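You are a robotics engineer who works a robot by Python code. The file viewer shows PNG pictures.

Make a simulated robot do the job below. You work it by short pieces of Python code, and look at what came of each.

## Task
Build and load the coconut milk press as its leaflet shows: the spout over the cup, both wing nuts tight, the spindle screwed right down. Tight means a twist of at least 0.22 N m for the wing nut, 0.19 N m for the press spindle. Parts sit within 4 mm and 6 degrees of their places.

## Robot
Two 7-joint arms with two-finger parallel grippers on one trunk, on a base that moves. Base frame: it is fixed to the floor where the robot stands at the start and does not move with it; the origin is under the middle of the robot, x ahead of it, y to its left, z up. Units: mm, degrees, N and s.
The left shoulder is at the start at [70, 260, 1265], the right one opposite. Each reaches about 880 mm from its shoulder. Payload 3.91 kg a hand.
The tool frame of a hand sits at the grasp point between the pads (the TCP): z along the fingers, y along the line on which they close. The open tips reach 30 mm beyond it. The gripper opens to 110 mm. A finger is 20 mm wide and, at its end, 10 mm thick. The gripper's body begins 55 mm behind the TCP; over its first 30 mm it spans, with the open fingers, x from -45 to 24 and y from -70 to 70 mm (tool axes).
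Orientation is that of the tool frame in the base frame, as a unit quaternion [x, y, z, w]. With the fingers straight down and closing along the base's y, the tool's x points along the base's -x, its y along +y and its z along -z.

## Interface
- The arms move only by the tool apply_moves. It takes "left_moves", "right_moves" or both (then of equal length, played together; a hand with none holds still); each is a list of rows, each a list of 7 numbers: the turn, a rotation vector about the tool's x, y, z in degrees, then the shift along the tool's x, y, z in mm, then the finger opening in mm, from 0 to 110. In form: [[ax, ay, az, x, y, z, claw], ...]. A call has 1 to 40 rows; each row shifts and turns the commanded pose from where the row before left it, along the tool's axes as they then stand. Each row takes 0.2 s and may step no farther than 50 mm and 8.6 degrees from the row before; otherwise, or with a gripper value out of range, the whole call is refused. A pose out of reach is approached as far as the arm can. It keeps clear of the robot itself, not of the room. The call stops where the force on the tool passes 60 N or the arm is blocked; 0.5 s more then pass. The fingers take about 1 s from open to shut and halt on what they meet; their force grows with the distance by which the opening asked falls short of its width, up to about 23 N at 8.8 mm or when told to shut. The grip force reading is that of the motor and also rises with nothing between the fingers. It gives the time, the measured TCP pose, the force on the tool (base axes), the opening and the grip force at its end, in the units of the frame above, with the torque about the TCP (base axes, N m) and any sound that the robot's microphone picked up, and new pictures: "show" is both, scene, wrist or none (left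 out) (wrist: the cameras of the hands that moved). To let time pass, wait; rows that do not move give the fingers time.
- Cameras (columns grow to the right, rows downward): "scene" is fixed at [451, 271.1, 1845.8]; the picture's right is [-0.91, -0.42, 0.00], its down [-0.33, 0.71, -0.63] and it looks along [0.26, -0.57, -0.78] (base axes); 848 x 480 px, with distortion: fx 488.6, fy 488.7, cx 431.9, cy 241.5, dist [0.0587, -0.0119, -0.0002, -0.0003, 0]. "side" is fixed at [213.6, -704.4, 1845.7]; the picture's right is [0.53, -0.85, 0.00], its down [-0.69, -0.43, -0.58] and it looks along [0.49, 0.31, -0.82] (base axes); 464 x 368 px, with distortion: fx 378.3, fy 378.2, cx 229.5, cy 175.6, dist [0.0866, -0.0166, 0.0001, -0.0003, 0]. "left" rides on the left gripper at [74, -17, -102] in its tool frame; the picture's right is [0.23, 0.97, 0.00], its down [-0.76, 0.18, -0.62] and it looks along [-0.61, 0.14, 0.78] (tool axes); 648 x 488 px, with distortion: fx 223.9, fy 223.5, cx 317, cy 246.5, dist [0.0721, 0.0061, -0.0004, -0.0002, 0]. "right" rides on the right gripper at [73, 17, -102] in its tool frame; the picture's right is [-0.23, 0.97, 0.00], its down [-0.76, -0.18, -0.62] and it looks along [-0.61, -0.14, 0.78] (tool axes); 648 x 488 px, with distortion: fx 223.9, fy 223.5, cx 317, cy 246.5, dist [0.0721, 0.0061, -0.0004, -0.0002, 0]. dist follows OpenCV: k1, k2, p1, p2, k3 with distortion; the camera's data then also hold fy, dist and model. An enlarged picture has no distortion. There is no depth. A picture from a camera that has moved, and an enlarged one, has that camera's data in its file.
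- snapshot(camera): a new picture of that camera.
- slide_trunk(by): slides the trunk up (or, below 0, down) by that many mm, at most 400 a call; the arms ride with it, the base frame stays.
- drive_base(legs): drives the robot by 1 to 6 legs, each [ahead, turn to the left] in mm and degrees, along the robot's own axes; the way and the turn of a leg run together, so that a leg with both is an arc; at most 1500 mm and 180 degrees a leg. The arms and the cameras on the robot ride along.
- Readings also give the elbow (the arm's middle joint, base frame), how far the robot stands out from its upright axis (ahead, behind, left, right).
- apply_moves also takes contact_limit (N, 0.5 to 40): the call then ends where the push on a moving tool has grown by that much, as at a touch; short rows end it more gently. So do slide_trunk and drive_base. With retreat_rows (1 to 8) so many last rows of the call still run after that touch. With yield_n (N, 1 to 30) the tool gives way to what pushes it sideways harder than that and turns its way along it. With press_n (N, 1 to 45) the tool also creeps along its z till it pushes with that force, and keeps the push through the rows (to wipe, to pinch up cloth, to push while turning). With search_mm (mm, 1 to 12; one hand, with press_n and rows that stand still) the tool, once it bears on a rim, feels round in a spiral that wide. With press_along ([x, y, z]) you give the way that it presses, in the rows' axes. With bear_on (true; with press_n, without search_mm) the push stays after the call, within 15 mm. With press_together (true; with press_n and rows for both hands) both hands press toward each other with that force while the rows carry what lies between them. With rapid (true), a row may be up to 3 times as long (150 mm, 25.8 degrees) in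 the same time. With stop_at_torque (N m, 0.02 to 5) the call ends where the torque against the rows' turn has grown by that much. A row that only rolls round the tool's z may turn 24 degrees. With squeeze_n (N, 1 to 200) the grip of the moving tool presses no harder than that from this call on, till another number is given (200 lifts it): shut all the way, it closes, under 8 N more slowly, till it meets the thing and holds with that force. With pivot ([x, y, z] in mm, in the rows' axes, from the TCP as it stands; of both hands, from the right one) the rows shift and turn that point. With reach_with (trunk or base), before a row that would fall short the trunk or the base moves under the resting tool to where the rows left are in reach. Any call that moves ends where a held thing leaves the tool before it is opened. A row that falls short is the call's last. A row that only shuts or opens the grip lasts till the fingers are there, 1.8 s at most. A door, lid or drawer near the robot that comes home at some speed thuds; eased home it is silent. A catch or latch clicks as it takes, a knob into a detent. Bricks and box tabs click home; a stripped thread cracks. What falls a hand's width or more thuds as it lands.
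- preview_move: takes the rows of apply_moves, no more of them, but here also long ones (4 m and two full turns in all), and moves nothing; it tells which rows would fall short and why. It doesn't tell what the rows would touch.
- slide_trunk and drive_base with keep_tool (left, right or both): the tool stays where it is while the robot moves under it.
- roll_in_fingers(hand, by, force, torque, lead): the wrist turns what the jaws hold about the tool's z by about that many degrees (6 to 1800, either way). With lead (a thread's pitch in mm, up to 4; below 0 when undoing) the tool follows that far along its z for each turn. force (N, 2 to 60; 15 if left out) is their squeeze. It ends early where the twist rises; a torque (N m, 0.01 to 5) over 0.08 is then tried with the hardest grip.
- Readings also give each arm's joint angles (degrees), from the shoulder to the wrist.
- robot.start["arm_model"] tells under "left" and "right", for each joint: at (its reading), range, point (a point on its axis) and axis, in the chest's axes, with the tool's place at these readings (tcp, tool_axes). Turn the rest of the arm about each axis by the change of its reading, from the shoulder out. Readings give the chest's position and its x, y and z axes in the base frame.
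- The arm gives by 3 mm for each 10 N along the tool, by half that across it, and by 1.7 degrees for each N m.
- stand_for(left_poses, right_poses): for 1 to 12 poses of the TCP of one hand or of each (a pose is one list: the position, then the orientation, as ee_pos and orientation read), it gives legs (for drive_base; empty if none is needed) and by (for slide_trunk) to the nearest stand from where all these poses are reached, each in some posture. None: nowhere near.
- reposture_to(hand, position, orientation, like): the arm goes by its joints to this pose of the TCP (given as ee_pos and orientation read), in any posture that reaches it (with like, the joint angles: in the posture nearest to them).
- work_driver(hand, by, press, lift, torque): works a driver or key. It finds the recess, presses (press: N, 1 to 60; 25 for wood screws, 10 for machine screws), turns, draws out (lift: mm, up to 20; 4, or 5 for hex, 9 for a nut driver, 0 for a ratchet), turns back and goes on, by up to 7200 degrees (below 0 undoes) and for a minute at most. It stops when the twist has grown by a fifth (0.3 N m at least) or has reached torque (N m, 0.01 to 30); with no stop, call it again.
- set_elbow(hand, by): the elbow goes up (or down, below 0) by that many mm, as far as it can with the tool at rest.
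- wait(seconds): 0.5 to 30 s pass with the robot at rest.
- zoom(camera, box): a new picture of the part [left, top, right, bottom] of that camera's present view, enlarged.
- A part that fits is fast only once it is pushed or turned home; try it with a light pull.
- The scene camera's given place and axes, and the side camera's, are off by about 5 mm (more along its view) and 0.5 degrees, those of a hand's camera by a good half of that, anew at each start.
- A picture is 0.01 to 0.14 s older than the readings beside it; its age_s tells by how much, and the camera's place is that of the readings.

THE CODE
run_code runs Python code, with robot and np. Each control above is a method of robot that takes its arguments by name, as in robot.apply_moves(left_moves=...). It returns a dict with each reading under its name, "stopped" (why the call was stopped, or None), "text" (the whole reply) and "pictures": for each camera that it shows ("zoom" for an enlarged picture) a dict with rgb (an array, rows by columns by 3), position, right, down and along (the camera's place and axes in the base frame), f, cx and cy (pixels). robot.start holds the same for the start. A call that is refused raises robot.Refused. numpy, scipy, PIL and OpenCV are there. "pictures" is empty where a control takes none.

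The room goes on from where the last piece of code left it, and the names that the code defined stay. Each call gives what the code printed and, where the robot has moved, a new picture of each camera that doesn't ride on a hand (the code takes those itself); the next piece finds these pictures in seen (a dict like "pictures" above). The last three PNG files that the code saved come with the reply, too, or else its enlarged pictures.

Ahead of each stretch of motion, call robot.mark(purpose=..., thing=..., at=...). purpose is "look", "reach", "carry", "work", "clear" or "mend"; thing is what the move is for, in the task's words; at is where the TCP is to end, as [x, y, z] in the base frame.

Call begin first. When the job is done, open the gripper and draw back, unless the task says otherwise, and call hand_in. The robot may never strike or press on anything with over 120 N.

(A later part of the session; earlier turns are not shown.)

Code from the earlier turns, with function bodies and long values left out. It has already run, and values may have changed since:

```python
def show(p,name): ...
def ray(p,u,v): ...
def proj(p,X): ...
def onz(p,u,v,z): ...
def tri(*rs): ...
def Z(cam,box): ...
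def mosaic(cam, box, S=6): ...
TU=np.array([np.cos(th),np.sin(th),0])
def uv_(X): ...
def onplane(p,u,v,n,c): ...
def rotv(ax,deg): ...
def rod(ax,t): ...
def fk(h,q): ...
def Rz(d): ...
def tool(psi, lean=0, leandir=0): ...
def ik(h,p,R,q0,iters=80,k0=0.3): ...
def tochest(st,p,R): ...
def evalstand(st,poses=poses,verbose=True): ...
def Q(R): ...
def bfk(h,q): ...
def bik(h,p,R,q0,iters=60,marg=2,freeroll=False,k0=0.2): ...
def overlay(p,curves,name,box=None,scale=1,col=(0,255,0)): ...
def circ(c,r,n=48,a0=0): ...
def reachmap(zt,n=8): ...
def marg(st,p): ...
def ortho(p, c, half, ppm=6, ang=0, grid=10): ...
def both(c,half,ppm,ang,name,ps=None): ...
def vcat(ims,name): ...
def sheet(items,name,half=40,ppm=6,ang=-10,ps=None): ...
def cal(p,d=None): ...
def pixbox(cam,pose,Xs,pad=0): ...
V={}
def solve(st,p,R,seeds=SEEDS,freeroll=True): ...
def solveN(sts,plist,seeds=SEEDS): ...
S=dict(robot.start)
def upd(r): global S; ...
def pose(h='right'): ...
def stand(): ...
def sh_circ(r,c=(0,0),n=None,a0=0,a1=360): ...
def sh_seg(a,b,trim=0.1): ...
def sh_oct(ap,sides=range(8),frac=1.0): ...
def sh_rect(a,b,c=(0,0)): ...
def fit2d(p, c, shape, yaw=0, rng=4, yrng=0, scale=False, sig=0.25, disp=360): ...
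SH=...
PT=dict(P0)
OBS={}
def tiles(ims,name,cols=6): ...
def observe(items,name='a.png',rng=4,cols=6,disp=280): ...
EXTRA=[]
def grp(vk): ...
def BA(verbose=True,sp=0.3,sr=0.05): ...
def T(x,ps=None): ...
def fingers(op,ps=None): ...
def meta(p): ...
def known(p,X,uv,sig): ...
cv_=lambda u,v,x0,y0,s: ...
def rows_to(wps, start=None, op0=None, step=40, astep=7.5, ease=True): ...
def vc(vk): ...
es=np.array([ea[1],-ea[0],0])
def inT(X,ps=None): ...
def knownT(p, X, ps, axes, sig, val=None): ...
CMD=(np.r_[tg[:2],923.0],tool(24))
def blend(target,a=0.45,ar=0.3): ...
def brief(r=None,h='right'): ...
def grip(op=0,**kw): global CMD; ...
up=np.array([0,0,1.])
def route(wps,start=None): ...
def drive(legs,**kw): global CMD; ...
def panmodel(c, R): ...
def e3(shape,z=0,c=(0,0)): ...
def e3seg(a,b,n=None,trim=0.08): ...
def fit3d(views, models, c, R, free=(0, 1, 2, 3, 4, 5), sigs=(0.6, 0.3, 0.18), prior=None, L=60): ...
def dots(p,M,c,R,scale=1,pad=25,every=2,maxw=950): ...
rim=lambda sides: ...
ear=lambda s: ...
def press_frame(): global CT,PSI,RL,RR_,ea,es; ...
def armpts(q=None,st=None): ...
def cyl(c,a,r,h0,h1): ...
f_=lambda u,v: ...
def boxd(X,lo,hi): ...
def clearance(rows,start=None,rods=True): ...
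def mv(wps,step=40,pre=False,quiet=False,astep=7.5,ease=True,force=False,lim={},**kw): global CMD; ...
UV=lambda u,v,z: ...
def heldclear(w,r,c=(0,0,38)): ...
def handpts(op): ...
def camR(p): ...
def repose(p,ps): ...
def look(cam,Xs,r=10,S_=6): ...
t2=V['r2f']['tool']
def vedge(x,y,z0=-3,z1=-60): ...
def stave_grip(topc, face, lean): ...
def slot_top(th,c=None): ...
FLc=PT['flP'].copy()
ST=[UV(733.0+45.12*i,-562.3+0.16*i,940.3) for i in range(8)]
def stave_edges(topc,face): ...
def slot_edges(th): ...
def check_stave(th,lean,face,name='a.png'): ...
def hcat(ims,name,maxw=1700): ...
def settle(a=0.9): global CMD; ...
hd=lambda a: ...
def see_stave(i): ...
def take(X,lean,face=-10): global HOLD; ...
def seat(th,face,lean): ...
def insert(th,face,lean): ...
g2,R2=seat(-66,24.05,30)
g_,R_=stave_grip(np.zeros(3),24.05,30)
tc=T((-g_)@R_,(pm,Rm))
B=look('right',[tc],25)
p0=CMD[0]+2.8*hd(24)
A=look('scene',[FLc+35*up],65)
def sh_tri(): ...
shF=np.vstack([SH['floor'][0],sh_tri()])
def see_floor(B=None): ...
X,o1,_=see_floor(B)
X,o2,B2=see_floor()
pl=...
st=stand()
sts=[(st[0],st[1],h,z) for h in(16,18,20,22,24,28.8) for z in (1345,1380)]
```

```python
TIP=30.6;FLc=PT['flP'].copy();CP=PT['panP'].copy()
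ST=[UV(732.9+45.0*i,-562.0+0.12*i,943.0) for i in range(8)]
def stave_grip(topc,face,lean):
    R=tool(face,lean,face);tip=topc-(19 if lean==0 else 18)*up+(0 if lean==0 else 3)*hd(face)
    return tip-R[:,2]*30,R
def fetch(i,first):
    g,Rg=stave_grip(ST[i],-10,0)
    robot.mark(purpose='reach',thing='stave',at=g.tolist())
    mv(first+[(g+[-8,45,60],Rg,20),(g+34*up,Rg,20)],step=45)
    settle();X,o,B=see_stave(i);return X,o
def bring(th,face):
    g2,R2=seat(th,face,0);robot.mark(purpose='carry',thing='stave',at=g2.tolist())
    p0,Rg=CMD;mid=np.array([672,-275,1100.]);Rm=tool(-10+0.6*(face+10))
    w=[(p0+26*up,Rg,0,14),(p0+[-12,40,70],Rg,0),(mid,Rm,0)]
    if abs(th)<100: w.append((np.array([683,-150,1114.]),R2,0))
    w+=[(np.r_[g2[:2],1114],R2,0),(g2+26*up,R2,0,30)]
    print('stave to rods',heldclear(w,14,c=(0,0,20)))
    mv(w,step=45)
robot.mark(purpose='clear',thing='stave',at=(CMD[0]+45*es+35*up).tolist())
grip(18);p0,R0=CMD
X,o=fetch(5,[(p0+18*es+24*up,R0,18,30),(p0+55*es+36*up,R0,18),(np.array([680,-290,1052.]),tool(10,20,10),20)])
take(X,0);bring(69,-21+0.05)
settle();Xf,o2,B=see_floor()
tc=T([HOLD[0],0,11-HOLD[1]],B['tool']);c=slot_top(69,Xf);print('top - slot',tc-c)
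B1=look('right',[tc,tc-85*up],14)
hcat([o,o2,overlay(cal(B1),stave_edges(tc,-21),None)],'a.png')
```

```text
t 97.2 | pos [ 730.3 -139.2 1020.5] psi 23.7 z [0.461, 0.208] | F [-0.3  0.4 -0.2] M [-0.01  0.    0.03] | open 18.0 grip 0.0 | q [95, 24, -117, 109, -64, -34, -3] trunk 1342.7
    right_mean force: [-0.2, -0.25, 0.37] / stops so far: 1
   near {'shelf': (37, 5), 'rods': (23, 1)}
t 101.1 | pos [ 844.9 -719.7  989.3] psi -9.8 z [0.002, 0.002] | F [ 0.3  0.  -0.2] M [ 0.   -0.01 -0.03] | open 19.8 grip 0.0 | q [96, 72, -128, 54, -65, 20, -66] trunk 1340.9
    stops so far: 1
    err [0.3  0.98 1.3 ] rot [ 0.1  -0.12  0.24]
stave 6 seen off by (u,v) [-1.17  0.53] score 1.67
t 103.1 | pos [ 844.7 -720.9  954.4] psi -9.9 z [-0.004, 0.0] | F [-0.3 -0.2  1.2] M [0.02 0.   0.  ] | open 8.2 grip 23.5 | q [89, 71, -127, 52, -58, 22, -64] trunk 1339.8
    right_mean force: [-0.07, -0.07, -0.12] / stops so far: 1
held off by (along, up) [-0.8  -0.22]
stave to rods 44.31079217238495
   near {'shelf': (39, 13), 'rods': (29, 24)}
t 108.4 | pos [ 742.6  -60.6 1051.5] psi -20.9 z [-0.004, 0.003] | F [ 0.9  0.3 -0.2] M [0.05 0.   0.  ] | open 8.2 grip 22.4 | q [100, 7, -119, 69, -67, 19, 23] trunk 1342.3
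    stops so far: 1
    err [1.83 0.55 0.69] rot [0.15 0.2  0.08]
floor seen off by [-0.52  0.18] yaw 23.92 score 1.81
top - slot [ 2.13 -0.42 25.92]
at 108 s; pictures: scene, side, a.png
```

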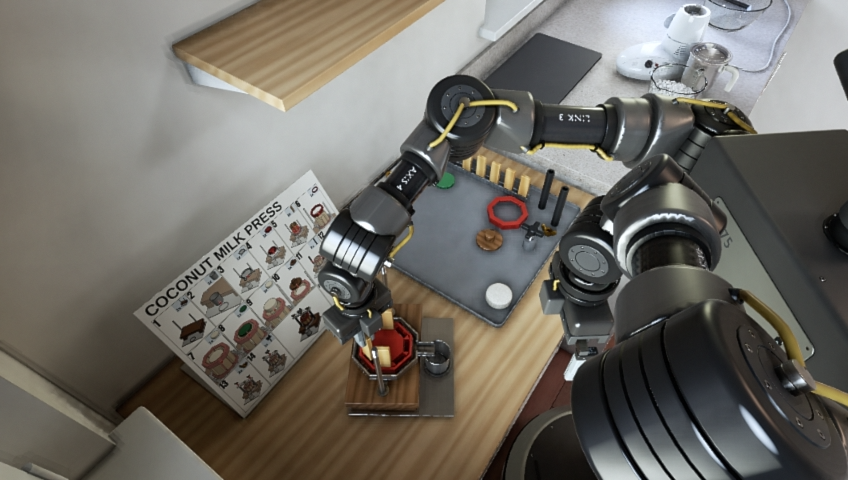

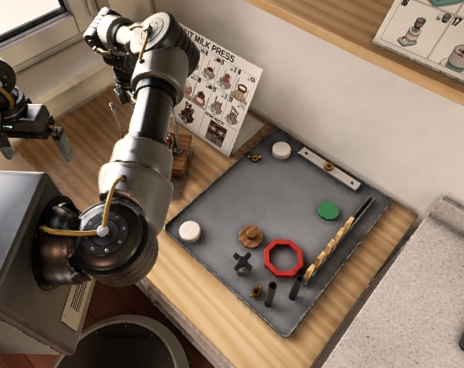

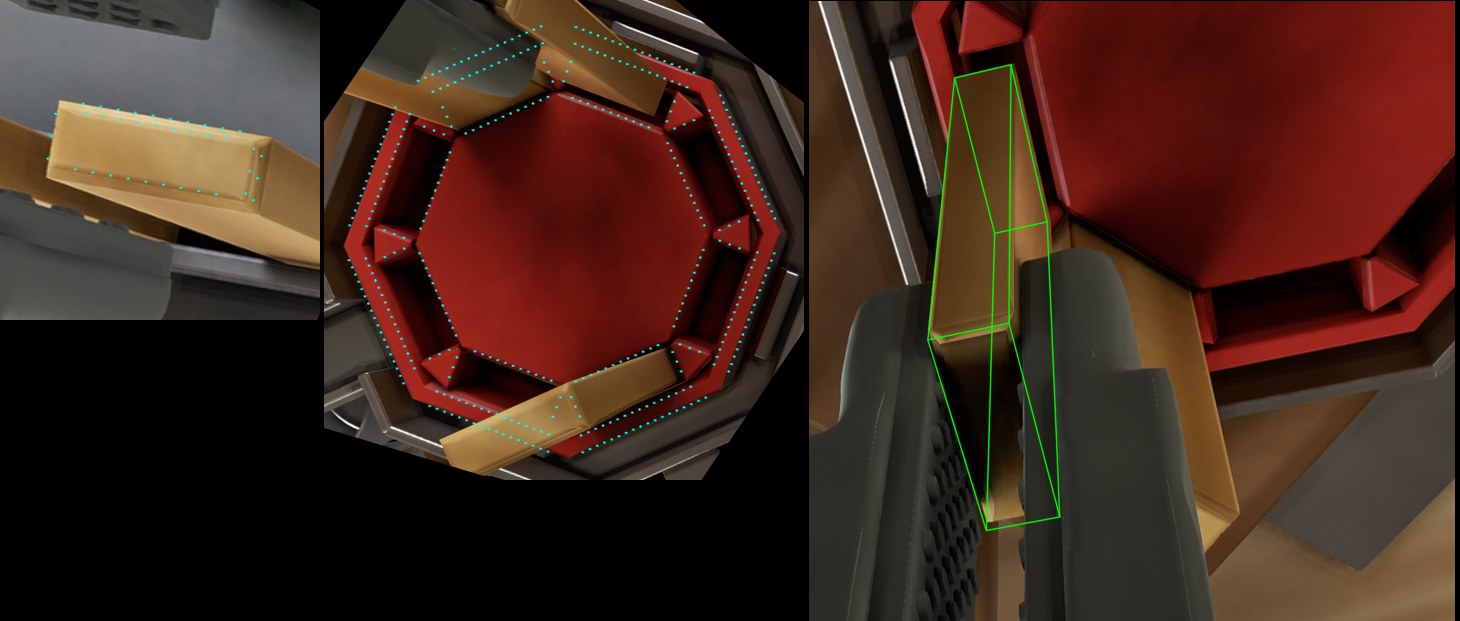

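```python
Mst=np.vstack([e3seg([12.5,-4,-80],[12.5,4,-80],14),e3seg([12.5,4.2,-5],[12.5,4.2,-78],20),e3seg([12.5,-4.2,-5],[12.5,-4.2,-78],20)])
def aim_stave(th,face):
    settle();Xf,o2,B=see_floor();ps=B['tool']
    tc=T([HOLD[0],0,11-HOLD[1]],ps);B1=look('right',[tc,tc-85*up],14);Rs=ps[1]@np.diag([1,-1,-1])
    c1,R1,x,s=fit3d([cal(B1)],[Mst],tc,Rs,free=(0,1),sigs=(0.6,0.3));print('in hand',x[:2])
    if np.abs(x[:2]).max()>2.2: c1=tc;print('fit ignored')
    d=(c1+Rs@np.array([0,0,-80]))-(slot_top(th,Xf)-80*up);print('foot - slot',d)
    return d,[o2,dots(cal(B1),Mst,c1,Rs,maxw=480)]
def insert(th,face,d):
    R2=tool(face);g2=CMD[0]-d
    mv([(g2+18*up,R2,0,5),(g2-4*up,R2,0,4)],contact_limit=5,ease=False)
    dz=pose()[0][2]-g2[2];print('seat dz %.1f'%dz);assert abs(dz)<2.5
def leave():
    robot.mark(purpose='clear',thing='stave',at=(CMD[0]+38*up).tolist())
    grip(16);p0,R0=CMD;ps=np.degrees(np.arctan2(R0[1,0],R0[0,0]))
    w=[(np.r_[p0[:2],1063],R0,16,25)]
    if (p0-FLc)@es<-10: w.append((np.array([680,-150,1066.]),R0,16))
    return w+[(np.array([672,-280,1058.]),tool(-10+0.6*(ps+10)),20)]
d,ims=aim_stave(69,-20.95);insert(69,-20.95,d)
X,o=fetch(4,leave());take(X,0);bring(-21,69.05)
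d,ims2=aim_stave(-21,69.05);hcat([o]+ims2,'a.png')
```

```text
floor seen off by [-0.52  0.17] yaw 23.92 score 1.82
in hand [0.15 0.02]
foot - slot [ 2.04 -0.22 25.92]
   near {'rods': (10, 8)}
t 110.6 | pos [ 739.6  -60.8 1025.4] psi -20.9 z [-0.003, -0.008] | F [0.5 1.  0. ] M [ 0.02  0.01 -0.01] | open 8.2 grip 23.1 | q [97, 6, -120, 68, -66, 17, 23] trunk 1342.5
    stops so far: 1 / stopped in row 8 (right hand): TOUCH
    err [-0.77  0.39  4.59] rot [-0.43  0.2   0.08]
seat dz 0.6
t 112.0 | pos [ 739.1  -62.2 1025.2] psi -20.9 z [-0.001, -0.008] | F [-0.8 -0.4 -0.4] M [-0.01 -0.02  0.  ] | open 15.9 grip 0.2 | q [97, 7, -119, 68, -66, 17, 23] trunk 1342.6
    right_mean force: [0.04, 0.02, 0.23] / stops so far: 1
   near {'shelf': (36, 8), 'rods': (22, 1)}
t 116.7 | pos [ 796.3 -716.4  988.7] psi -10.1 z [0.004, 0.002] | F [-0.9 -0.2 -0.8] M [-0.01  0.01 -0.01] | open 19.9 grip 0.1 | q [100, 82, -124, 71, -67, 9, -61] trunk 1343.5
    stops so far: 1
    err [-3.98 -3.49  0.7 ] rot [ 0.09 -0.24 -0.1 ]
stave 5 seen off by (u,v) [-1.3   0.32] score 1.69
t 118.7 | pos [ 798.9 -711.6  952.3] psi -10.1 z [-0.0, -0.002] | F [-0.1 -0.8  1.9] M [-0.06  0.04  0.  ] | open 8.0 grip 23.4 | q [87, 80, -119, 68, -61, 11, -60] trunk 1345.4
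    right_mean force: [-0.34, -0.39, 0.45] / stops so far: 1
held off by (along, up) [-0.06  1.25]
stave to rods 37.206844507398564
   near {'shelf': (39, 13), 'rods': (27, 25)}
t 120.4 | pos [ 777.  -633.4 1030.9] psi -5.6 z [0.002, -0.006] | F [ 0.7 -0.6 -0.2] M [-0.01 -0.01  0.01] | open 0.0 grip 17.8 | q [96, 84, -107, 90, -79, 0, -50] trunk 1344.6
    stops so far: 1 / stopped in row 7 (right hand): the held thing left the tool; the commanded pose is now the measured one
    err [  13.54 -520.01  -18.43] rot [ -0.23  -0.31 -74.67]
Traceback (most recent call last):
  File "code65", line 21, in <module>
    X,o=fetch(4,leave());take(X,0);bring(-21,69.05)
                                   ~~~~~^^^^^^^^^^^
  File "code64", line 19, in bring
    mv(w,step=45)
    ~~^^^^^^^^^^^
  File "code40", line 51, in mv
    if S['stopped'] and 'contact_limit' not in kw and 'stop_at_torque' not in kw and 'search_mm' not in kw: raise RuntimeError('stopped')
                                                                                                            ^^^^^^^^^^^^^^^^^^^^^^^^^^^^^
RuntimeError: stopped
at 120 s; pictures: scene, side, 545_zoom.png, 546_zoom.png, 550_zoom.png
```

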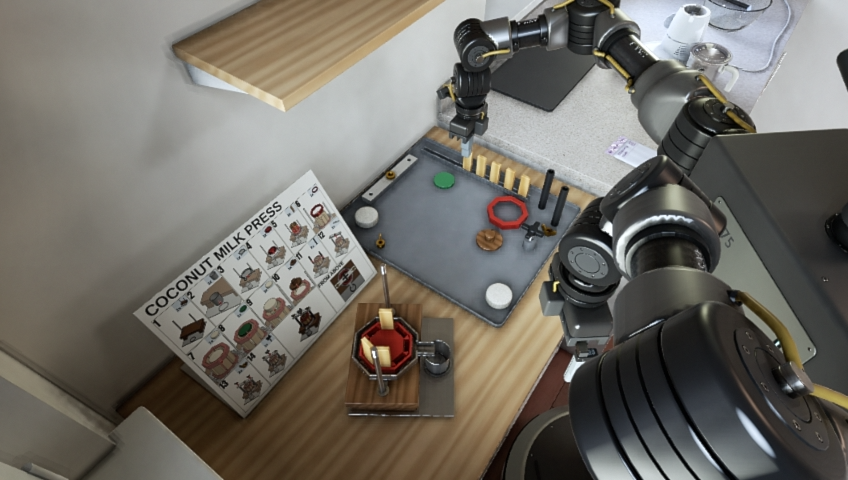

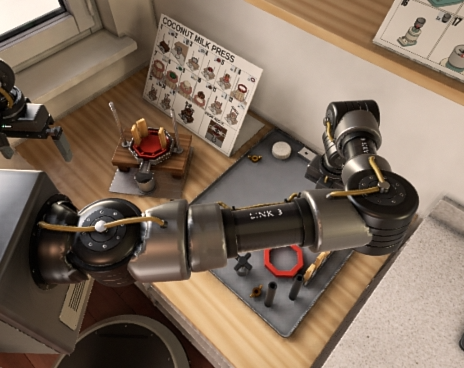

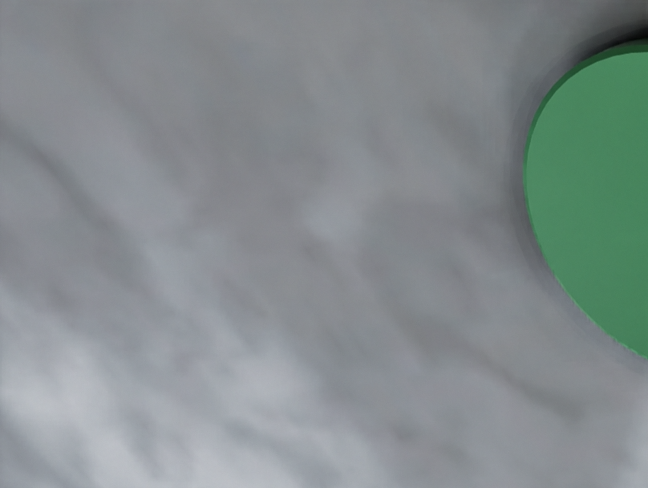

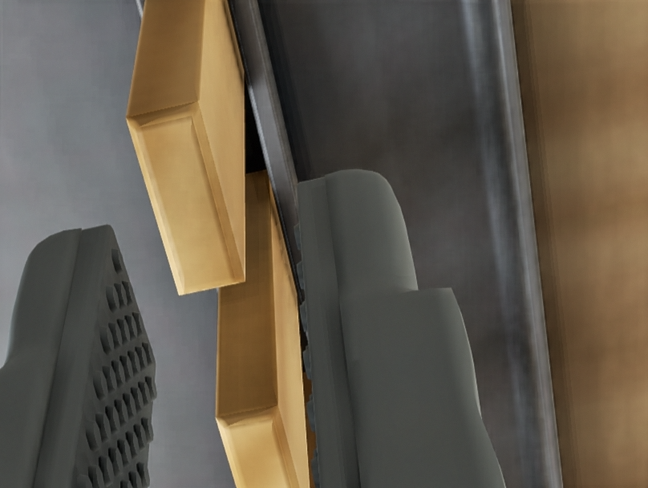

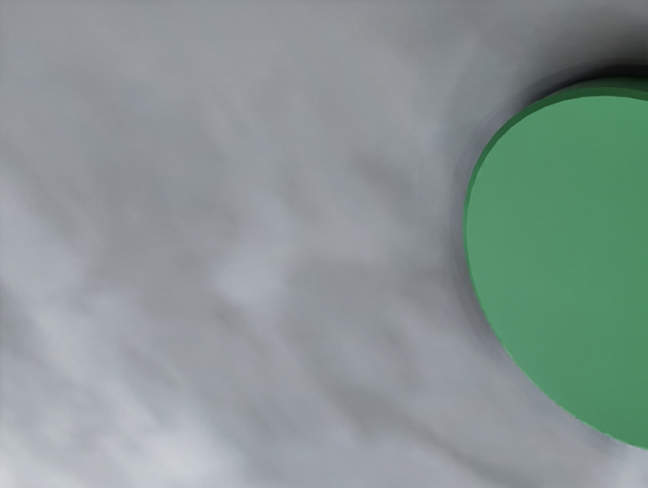

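```python
print(S['text'][-600:])
A=look('scene',[ST[4],ST[3],ST[5],ST[4]-80*up],35);B=look('right',[ST[4],ST[4]-80*up,ST[3]],30)
cur=stave_edges(ST[4],-10)
hcat([overlay(cal(A),cur,None,scale=1.5),overlay(cal(B),cur,None,scale=1.3)],'a.png')
```

```text
01, 0.01]
right_opening: 0.0
right_finger_force: 17.8
right_joint angles: [96.3, 83.7, -107.4, 89.7, -78.9, 0.3, -49.5]
right_elbow: [574.3, -735.1, 1343.0]
right joints allow a turn about the tool's z of: [220.0, -120.0]
trunk travel left (down, up): [-855.0, 85.0]
robot x, y, heading: [135.9, -245.7, 28.8]
stands out: [457.0, 284.0, 323.0, 726.0]
chest position: [142.2, -250.4, 1344.6]
chest axes: [[0.8755, 0.4832, 0.0006], [-0.4832, 0.8755, 0.0019], [0.0004, -0.0019, 1.0]]
stops so far: 1
stopped in row 7 (right hand): the held thing left the tool; the commanded pose is now the measured one
at 120 s; pictures: a.png
```

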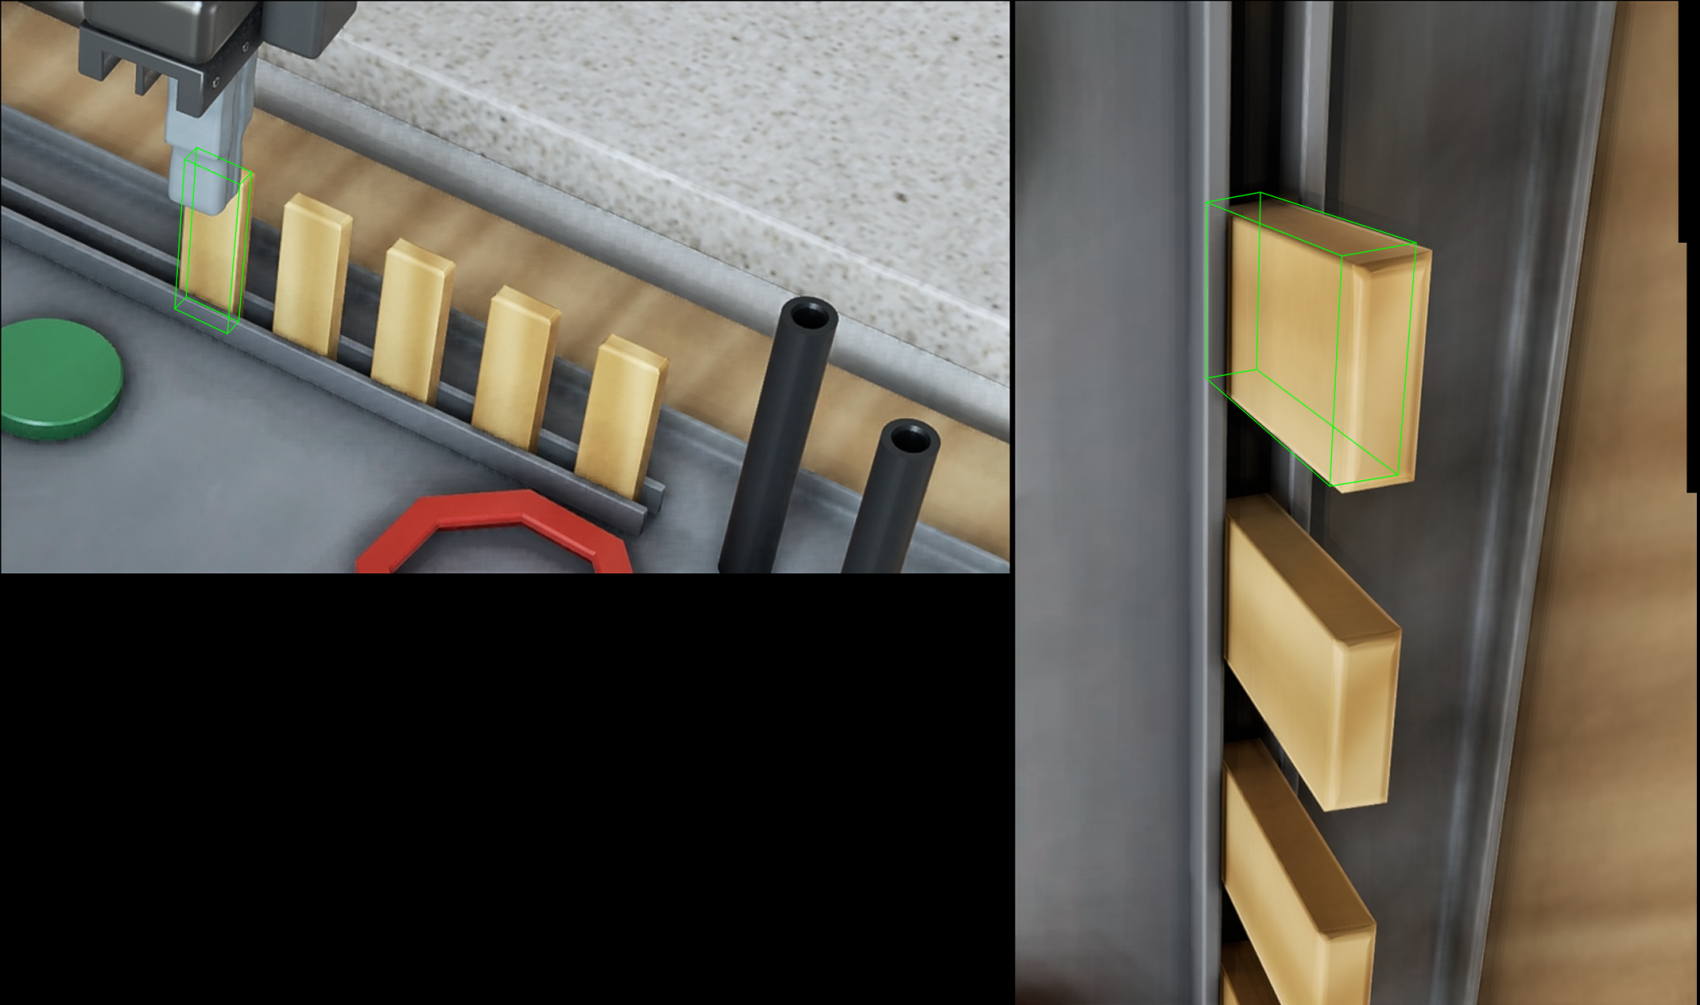

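```python
g,Rg=stave_grip(ST[4],-10,0)
robot.mark(purpose='mend',thing='stave',at=g.tolist())
drive([[0,-10]],keep_tool='right')
upd(robot.slide_trunk(by=35,keep_tool='right'));brief();CMD=pose()
mv([(g+[-3,15,48],Rg,20),(g+34*up,Rg,20)],step=35)
settle();X,o,B=see_stave(4);hcat([o],'a.png')
```

```text
t 123.0 | pos [ 778.8 -631.4 1030.8] psi -5.8 z [-0.001, -0.01] | F [ 0.2  0.5 -0.5] M [-0.01 -0.02 -0.01] | open 0.0 grip 17.8 | q [96, 66, -109, 82, -77, 4, -49] trunk 1342.6
    stops so far: 1
base [142.1, -245.8, 19.0] [ 183.   -217.07    0.  ]
t 124.3 | pos [ 779.4 -630.8 1030.1] psi -5.8 z [-0.001, -0.01] | F [-0.2 -0.5  0.5] M [0.   0.02 0.  ] | open 0.0 grip 18.6 | q [91, 65, -110, 81, -72, 3, -49] trunk 1376.9
    stops so far: 1
t 125.7 | pos [ 800.2 -713.3  987.9] psi -10.0 z [-0.001, 0.006] | F [ 0.   0.6 -0.5] M [-0.07 -0.01 -0.03] | open 19.9 grip 0.0 | q [84, 63, -112, 59, -65, 12, -62] trunk 1377.0
    stops so far: 1
    err [-0.08 -0.39 -0.1 ] rot [0.35 0.08 0.02]
stave 5 seen off by (u,v) [-2.19 -0.34] score 1.67
at 126 s; pictures: scene, side, a.png
```

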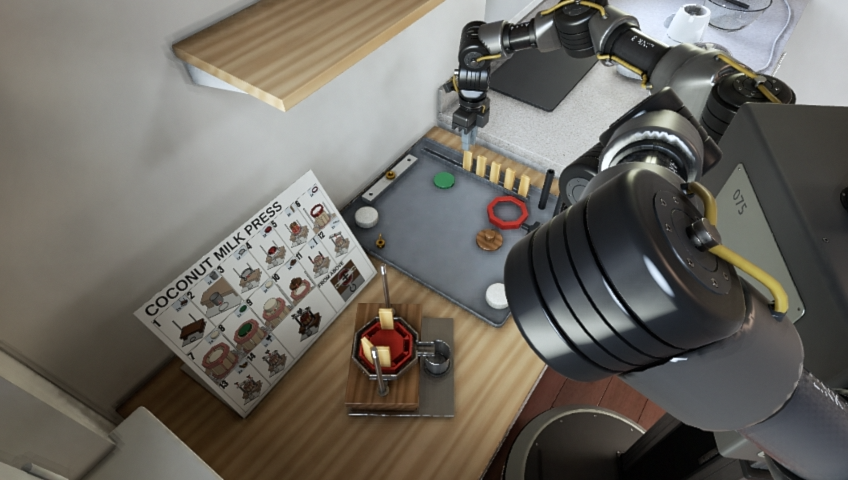

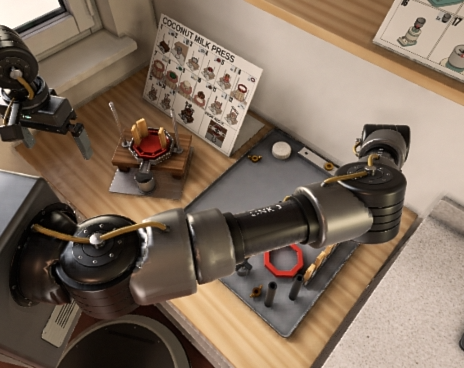

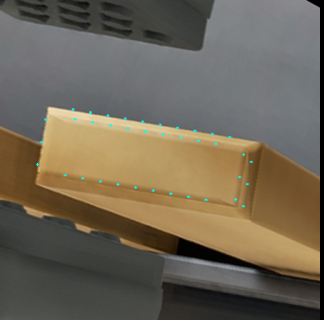

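```python
def bring(th,face):
    g2,R2=seat(th,face,0);robot.mark(purpose='carry',thing='stave',at=g2.tolist())
    p0,Rg=CMD
    mv([(p0+20*up,Rg,0,5)],contact_limit=8,ease=False,quiet=True)
    assert not S['stopped'] and S['right_opening']>6
    mid=np.array([672,-275,1100.]);Rm=tool(-10+0.6*(face+10))
    w=[(p0+[-6,30,72],Rg,0),(mid,Rm,0)]
    if abs(th)<100: w.append((np.array([683,-150,1114.]),R2,0))
    w+=[(np.r_[g2[:2],1114],R2,0),(g2+26*up,R2,0,30)]
    print('stave to rods',heldclear(w,14,c=(0,0,20)))
    mv(w,step=45)
take(X+0.7*TU,0);bring(-21,69.05)
d,ims2=aim_stave(-21,69.05);hcat(ims2,'a.png')
```

```text
t 127.7 | pos [ 798.8 -711.1  954.4] psi -10.0 z [0.004, -0.002] | F [0.4 0.5 0.4] M [0.01 0.   0.  ] | open 8.3 grip 23.4 | q [79, 62, -112, 57, -60, 12, -62] trunk 1377.0
    right_mean force: [0.03, 0.05, 0.05] / stops so far: 1
held off by (along, up) [0.13 0.15]
stave to rods 37.11949283135194
   near {'rods': (28, 23)}
t 134.1 | pos [ 762.8 -114.1 1050.6] psi 69.0 z [-0.002, -0.001] | F [-0.1 -0.1 -0.7] M [-0.01 -0.02  0.  ] | open 8.3 grip 23.0 | q [95, -3, -123, 54, -65, 23, -78] trunk 1376.4
    stops so far: 1
    err [-0.59 -0.53  0.17] rot [-0.06  0.09 -0.08]
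floor seen off by [-0.21  0.21] yaw 24.34 score 1.63
in hand [-0.11 -0.01]
foot - slot [-1.19 -0.28 26.24]
at 134 s; pictures: scene, side, a.png
```

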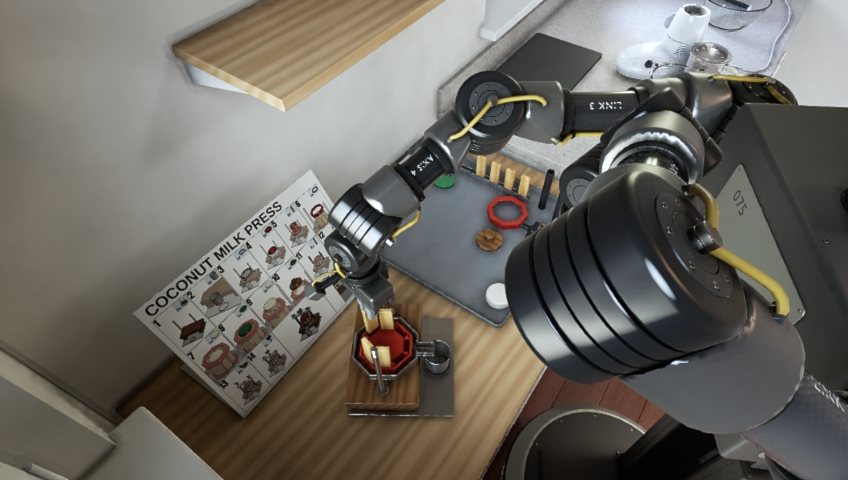

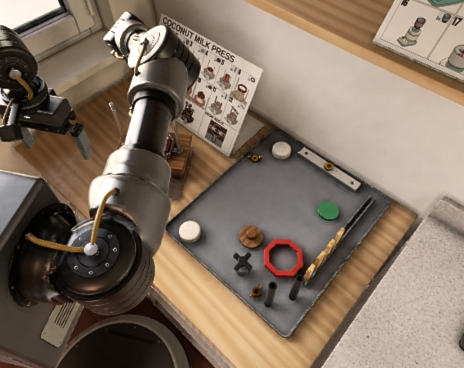

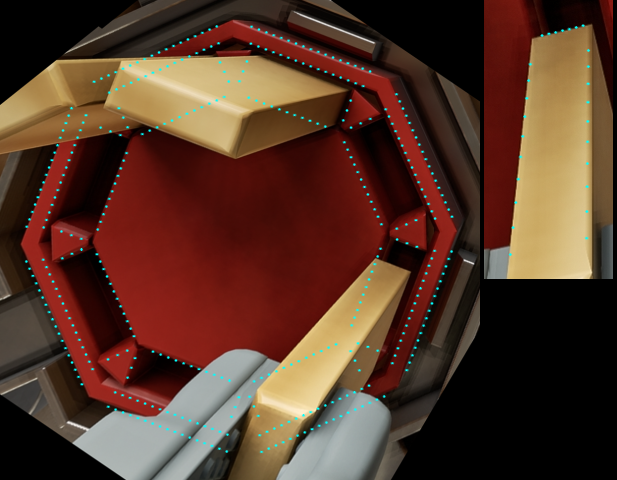

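```python
insert(-21,69.05,d)
X,o=fetch(3,leave());take(X+0.6*TU,0);bring(24,-65.95)
d,ims2=aim_stave(24,-65.95);hcat([o]+ims2,'a.png')
```

```text
near {'rods': (10, 8)}
t 136.4 | pos [ 763.8 -112.8 1023.5] psi 68.8 z [0.001, -0.002] | F [ 0.7 -0.2  0.8] M [0.   0.03 0.01] | open 8.3 grip 23.0 | q [92, -4, -124, 52, -63, 22, -79] trunk 1376.3
    stops so far: 1 / stopped in row 8 (right hand): TOUCH
    err [0.2  0.25 3.08] rot [-0.09 -0.06 -0.24]
seat dz -0.9
t 136.9 | pos [ 764.4 -115.3 1024. ] psi 68.8 z [0.004, 0.001] | F [ 0.3  0.3 -0.2] M [ 0.03  0.03 -0.02] | open 15.9 grip 0.1 | q [92, -4, -124, 52, -63, 22, -79] trunk 1376.4
    right_mean force: [0.08, -0.51, 0.21] / stops so far: 1
   near {'rods': (17, 4)}
t 141.6 | pos [ 758.5 -703.4  986.6] psi -10.0 z [0.0, 0.004] | F [-0.4 -0.3 -0.8] M [-0.03 -0.02  0.02] | open 20.0 grip 0.1 | q [92, 70, -122, 76, -61, 8, -53] trunk 1374.6
    stops so far: 1
    err [ 2.54  1.74 -1.4 ] rot [ 0.23 -0.02  0.02]
stave 4 seen off by (u,v) [-0.4   0.12] score 1.69
t 143.4 | pos [ 756.8 -705.7  955.1] psi -10.0 z [0.0, -0.0] | F [-0.1  0.4 -0.3] M [0.02 0.03 0.03] | open 7.9 grip 23.1 | q [87, 68, -122, 74, -55, 8, -53] trunk 1374.4
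    right_mean force: [-0.19, 0.07, 0.09] / stops so far: 1
held off by (along, up) [-0.07 -0.26]
stave to rods 51.592664672523796
   near {'rods': (42, 22)}
t 149.6 | pos [ 761.9  -82.9 1049.2] psi -65.8 z [-0.003, -0.001] | F [-0.9 -0.6 -0.1] M [-0.01  0.01 -0.02] | open 7.9 grip 23.0 | q [93, -10, -126, 43, -66, 28, 53] trunk 1376.4
    stops so far: 1
    err [-0.75 -0.54 -1.65] rot [-0.03  0.16  0.19]
floor seen off by [-0.28 -0.  ] yaw 24.03 score 1.71
in hand [-11.57   4.09]
fit ignored
foot - slot [-0.89 -0.54 23.98]
at 150 s; pictures: scene, side, a.png
```

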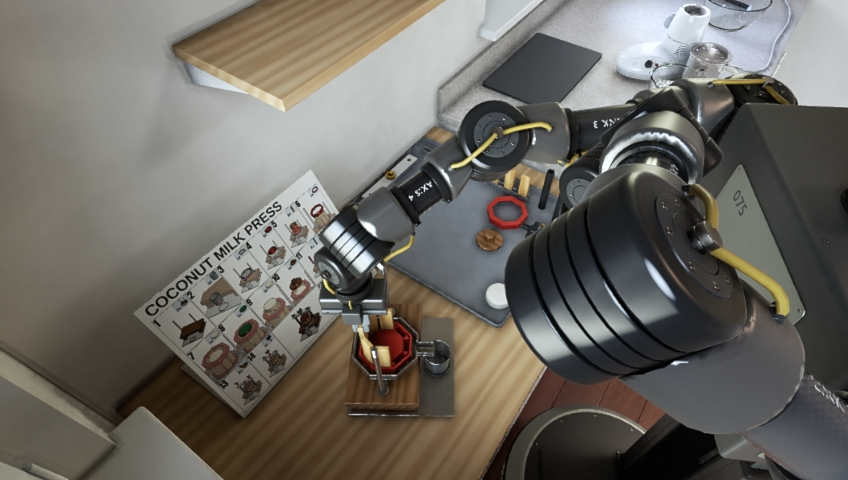

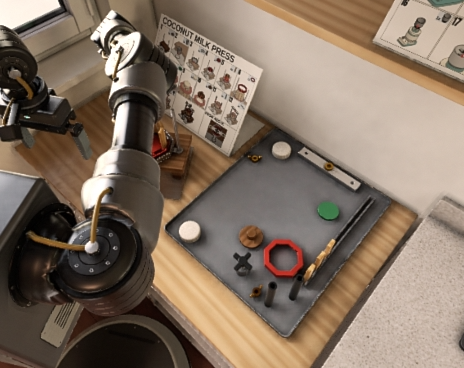

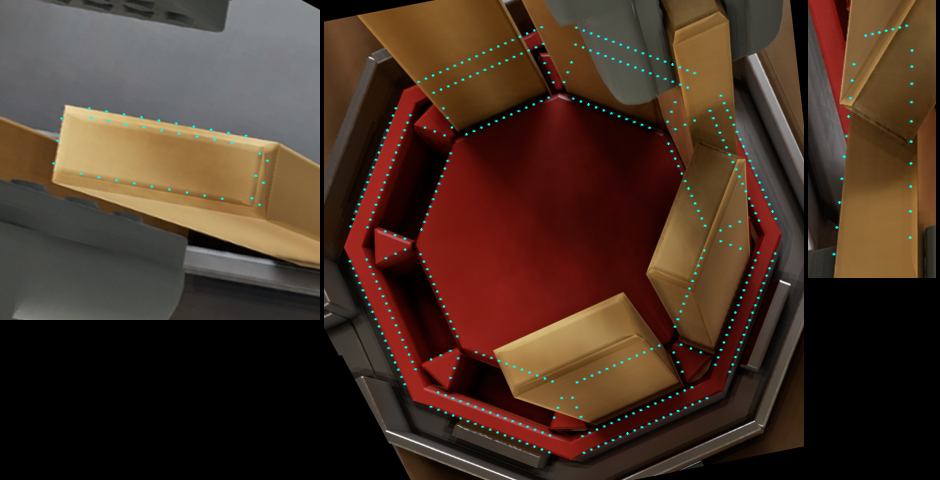

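```python
insert(24,-65.95,d)
X,o=fetch(2,leave());take(X+0.6*TU,0);bring(159,69.05)
d,ims2=aim_stave(159,69.05);hcat([o]+ims2,'a.png')
```

```text
near {'rods': (15, 8)}
t 151.8 | pos [ 762.7  -81.6 1023.6] psi -65.8 z [-0.003, -0.001] | F [-0.2 -0.1  1.2] M [0. 0. 0.] | open 7.9 grip 22.7 | q [90, -12, -127, 39, -64, 28, 52] trunk 1376.3
    stops so far: 1 / stopped in row 8 (right hand): TOUCH
    err [0.07 0.61 2.63] rot [-0.03  0.16  0.19]
seat dz -1.4
t 152.4 | pos [ 762.7  -81.5 1023.3] psi -65.8 z [-0.001, -0.002] | F [ 0.1 -0.1  0.3] M [ 0.   -0.04  0.  ] | open 16.0 grip 0.0 | q [90, -12, -127, 39, -64, 28, 52] trunk 1376.3
    right_mean force: [0.23, 0.14, 0.45] / stops so far: 1
   near {'rods': (28, 6)}
t 156.8 | pos [ 710.1 -698.5  989.8] psi -10.3 z [-0.002, 0.0] | F [ 0.9 -0.6 -0.5] M [-0.01 -0.02  0.02] | open 20.2 grip 0.0 | q [94, 76, -123, 89, -61, 2, -48] trunk 1376.6
    stops so far: 1
    err [-1.53 -1.14  1.8 ] rot [ 0.01  0.11 -0.33]
stave 3 seen off by (u,v) [-0.79 -0.52] score 1.89
t 158.8 | pos [ 711.1 -697.2  953.7] psi -9.9 z [-0.002, 0.002] | F [-0.9 -0.2  0.2] M [-0.04  0.   -0.01] | open 8.0 grip 22.8 | q [88, 74, -124, 86, -54, 2, -48] trunk 1376.6
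    right_mean force: [0.04, -0.19, 0.11] / stops so far: 1
held off by (along, up) [0.25 0.25]
stave to rods 45.132427628826036
   near {'rods': (33, 20)}
t 164.6 | pos [ 687.5  -83.7 1048.6] psi 68.8 z [0.005, -0.004] | F [ 0.3  1.3 -0.6] M [0.02 0.   0.  ] | open 8.0 grip 23.1 | q [96, -4, -118, 70, -66, 14, -64] trunk 1376.3
    stops so far: 1
    err [ 0.15  0.8  -1.73] rot [-0.22 -0.29 -0.24]
floor seen off by [0.18 0.42] yaw 24.32 score 1.46
in hand [ 1.67 -0.8 ]
foot - slot [ 1.57  1.33 24.7 ]
at 165 s; pictures: scene, side, a.png
```

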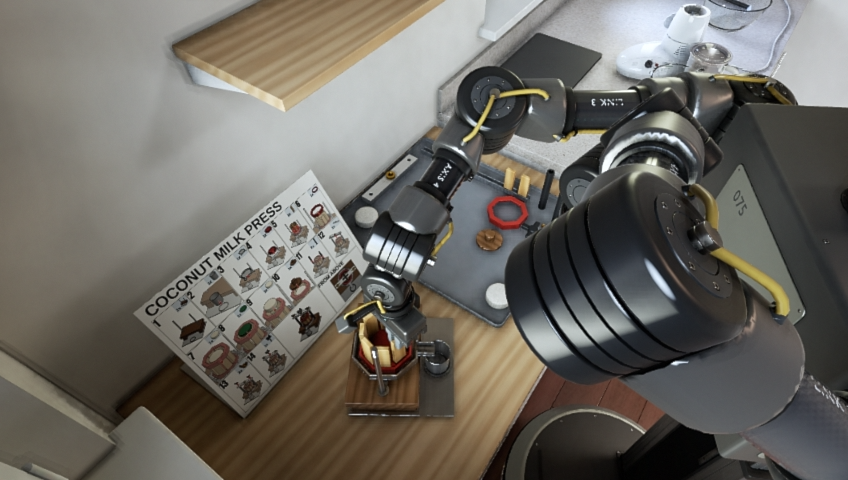

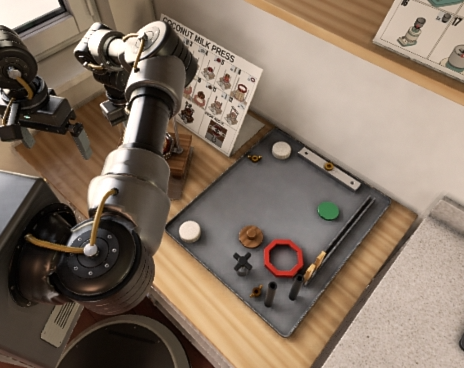

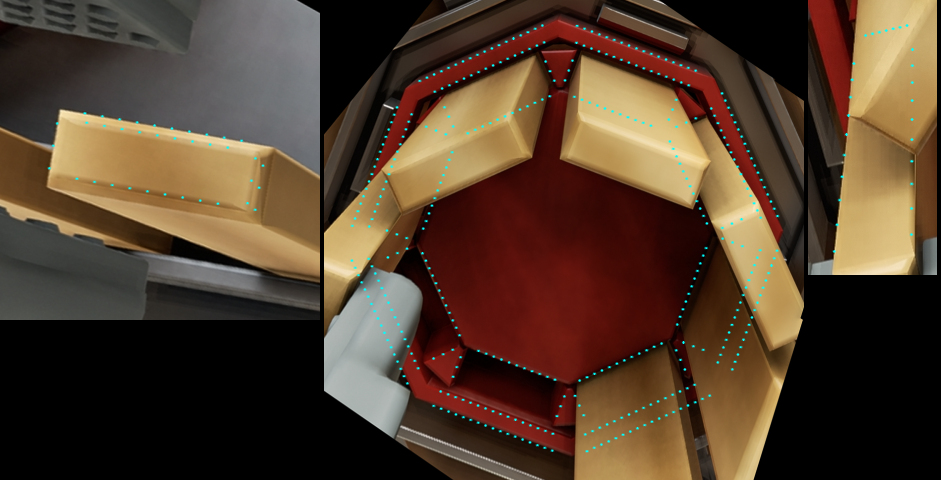

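```python
def aim_stave(th,face):
    settle();Xf,o2,B=see_floor();ps=B['tool']
    tc=T([HOLD[0],0,11-HOLD[1]],ps);d=T([HOLD[0],0,91-HOLD[1]],ps)-(slot_top(th,Xf)-80*up);print('foot - slot',d)
    B1=look('right',[tc,tc-85*up],14)
    return d,[o2,overlay(cal(B1),stave_edges(tc,face)[:1],None,scale=0.8)]
d=np.array([0.3,0.1,24.7]);insert(159,69.05,d)
X,o=fetch(1,leave());take(X+0.5*TU,0);bring(249,-20.95)
d,ims2=aim_stave(249,-20.95);hcat([o]+ims2,'a.png')
```

```text
near {'rods': (28, 8)}
t 166.4 | pos [ 687.6  -84.6 1032.5] psi 69.1 z [-0.001, -0.006] | F [-0.2  0.4  1.1] M [-0.02  0.   -0.02] | open 8.0 grip 23.5 | q [94, -4, -118, 69, -65, 14, -65] trunk 1376.2
    stops so far: 1 / stopped in row 7 (right hand): TOUCH
    err [ 0.66 -0.57 12.12] rot [-0.32  0.06  0.01]
seat dz 8.1
Traceback (most recent call last):
  File "code71", line 7, in <module>
    d=np.array([0.3,0.1,24.7]);insert(159,69.05,d)
                               ~~~~~~^^^^^^^^^^^^^
  File "code65", line 13, in insert
    dz=pose()[0][2]-g2[2];print('seat dz %.1f'%dz);assert abs(dz)<2.5
                                                          ^^^^^^^^^^^
AssertionError
at 166 s; pictures: scene, side
```

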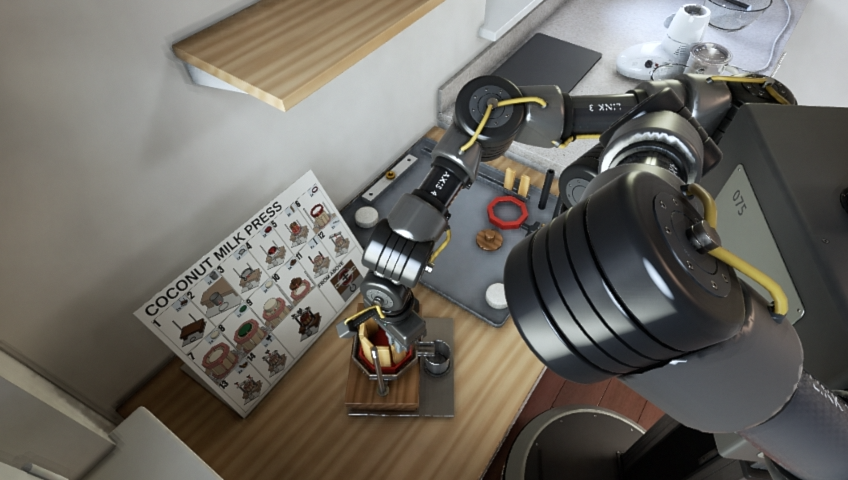

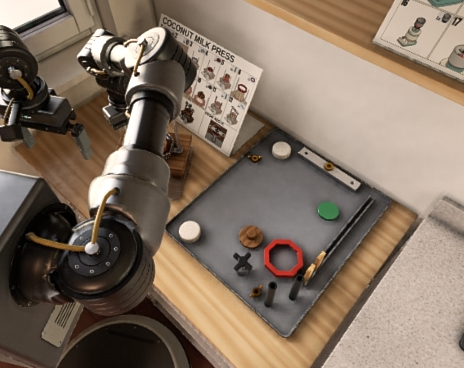

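```python
c=slot_top(159);A=cal(look('scene',[c-70*up,c+15*up],30));settle(0.3);Xf,o2,B=see_floor();ps=B['tool']
tc=T([HOLD[0],0,11-HOLD[1]],ps);print('foot - slot',T([HOLD[0],0,91-HOLD[1]],ps)-(slot_top(159,Xf)-80*up))
B1=cal(look('right',[tc,tc-85*up],22))
uv=proj(A,c-40*up)
hcat([overlay(A,[],None,box=[uv[0]-150,uv[1]-150,uv[0]+150,uv[1]+150],scale=3),overlay(B1,stave_edges(tc,69.05)[:1],None,scale=1.4)],'a.png')
```

```text
floor seen off by [-0.57  0.01] yaw 24.79 score 1.39
foot - slot [ 0.31 -0.18  7.81]
at 166 s; pictures: a.png
```

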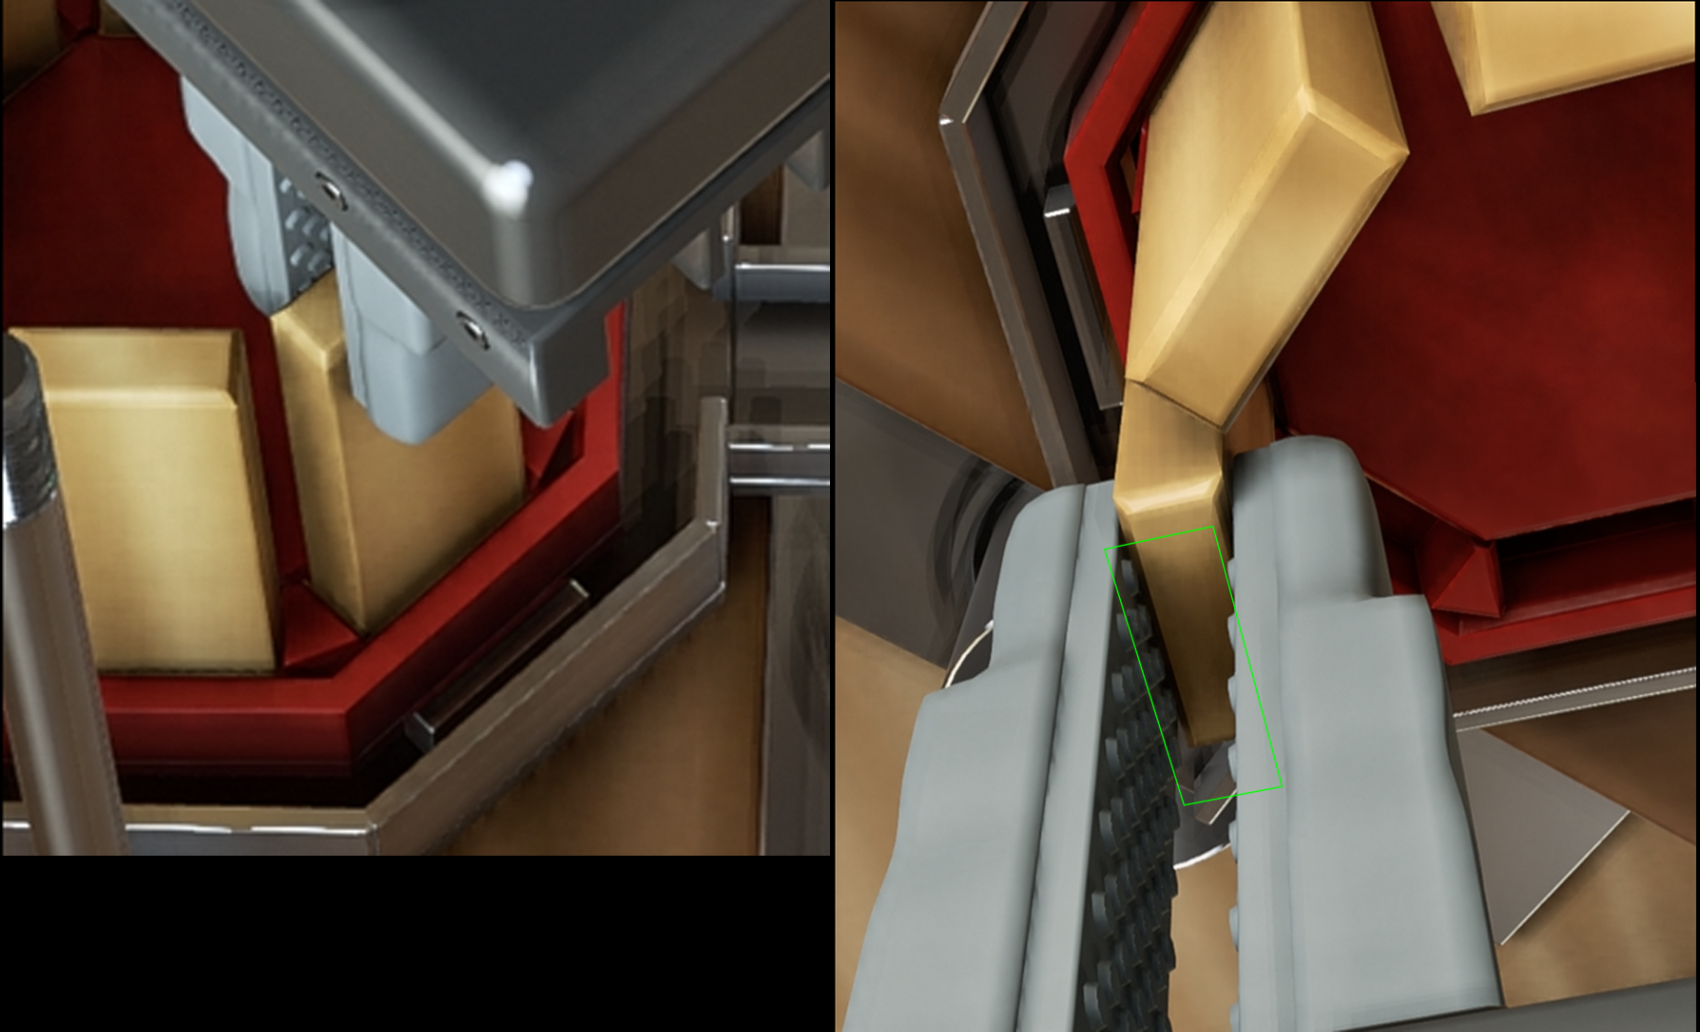

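```python
cur=stave_edges(slot_top(159),69.05)[:1]+stave_edges(slot_top(114),24.05)[:1]
im1=overlay(A,cur,None,box=[uv[0]-150,uv[1]-130,uv[0]+100,uv[1]+50],scale=3.4)
im2=overlay(B1,stave_edges(slot_top(159,Xf),69.05)[:1]+stave_edges(slot_top(114,Xf),24.05)[:1],None,box=[100,0,500,620],scale=1.2)
hcat([im1,im2],'a.png')
```

```text
at 166 s; pictures: a.png
```

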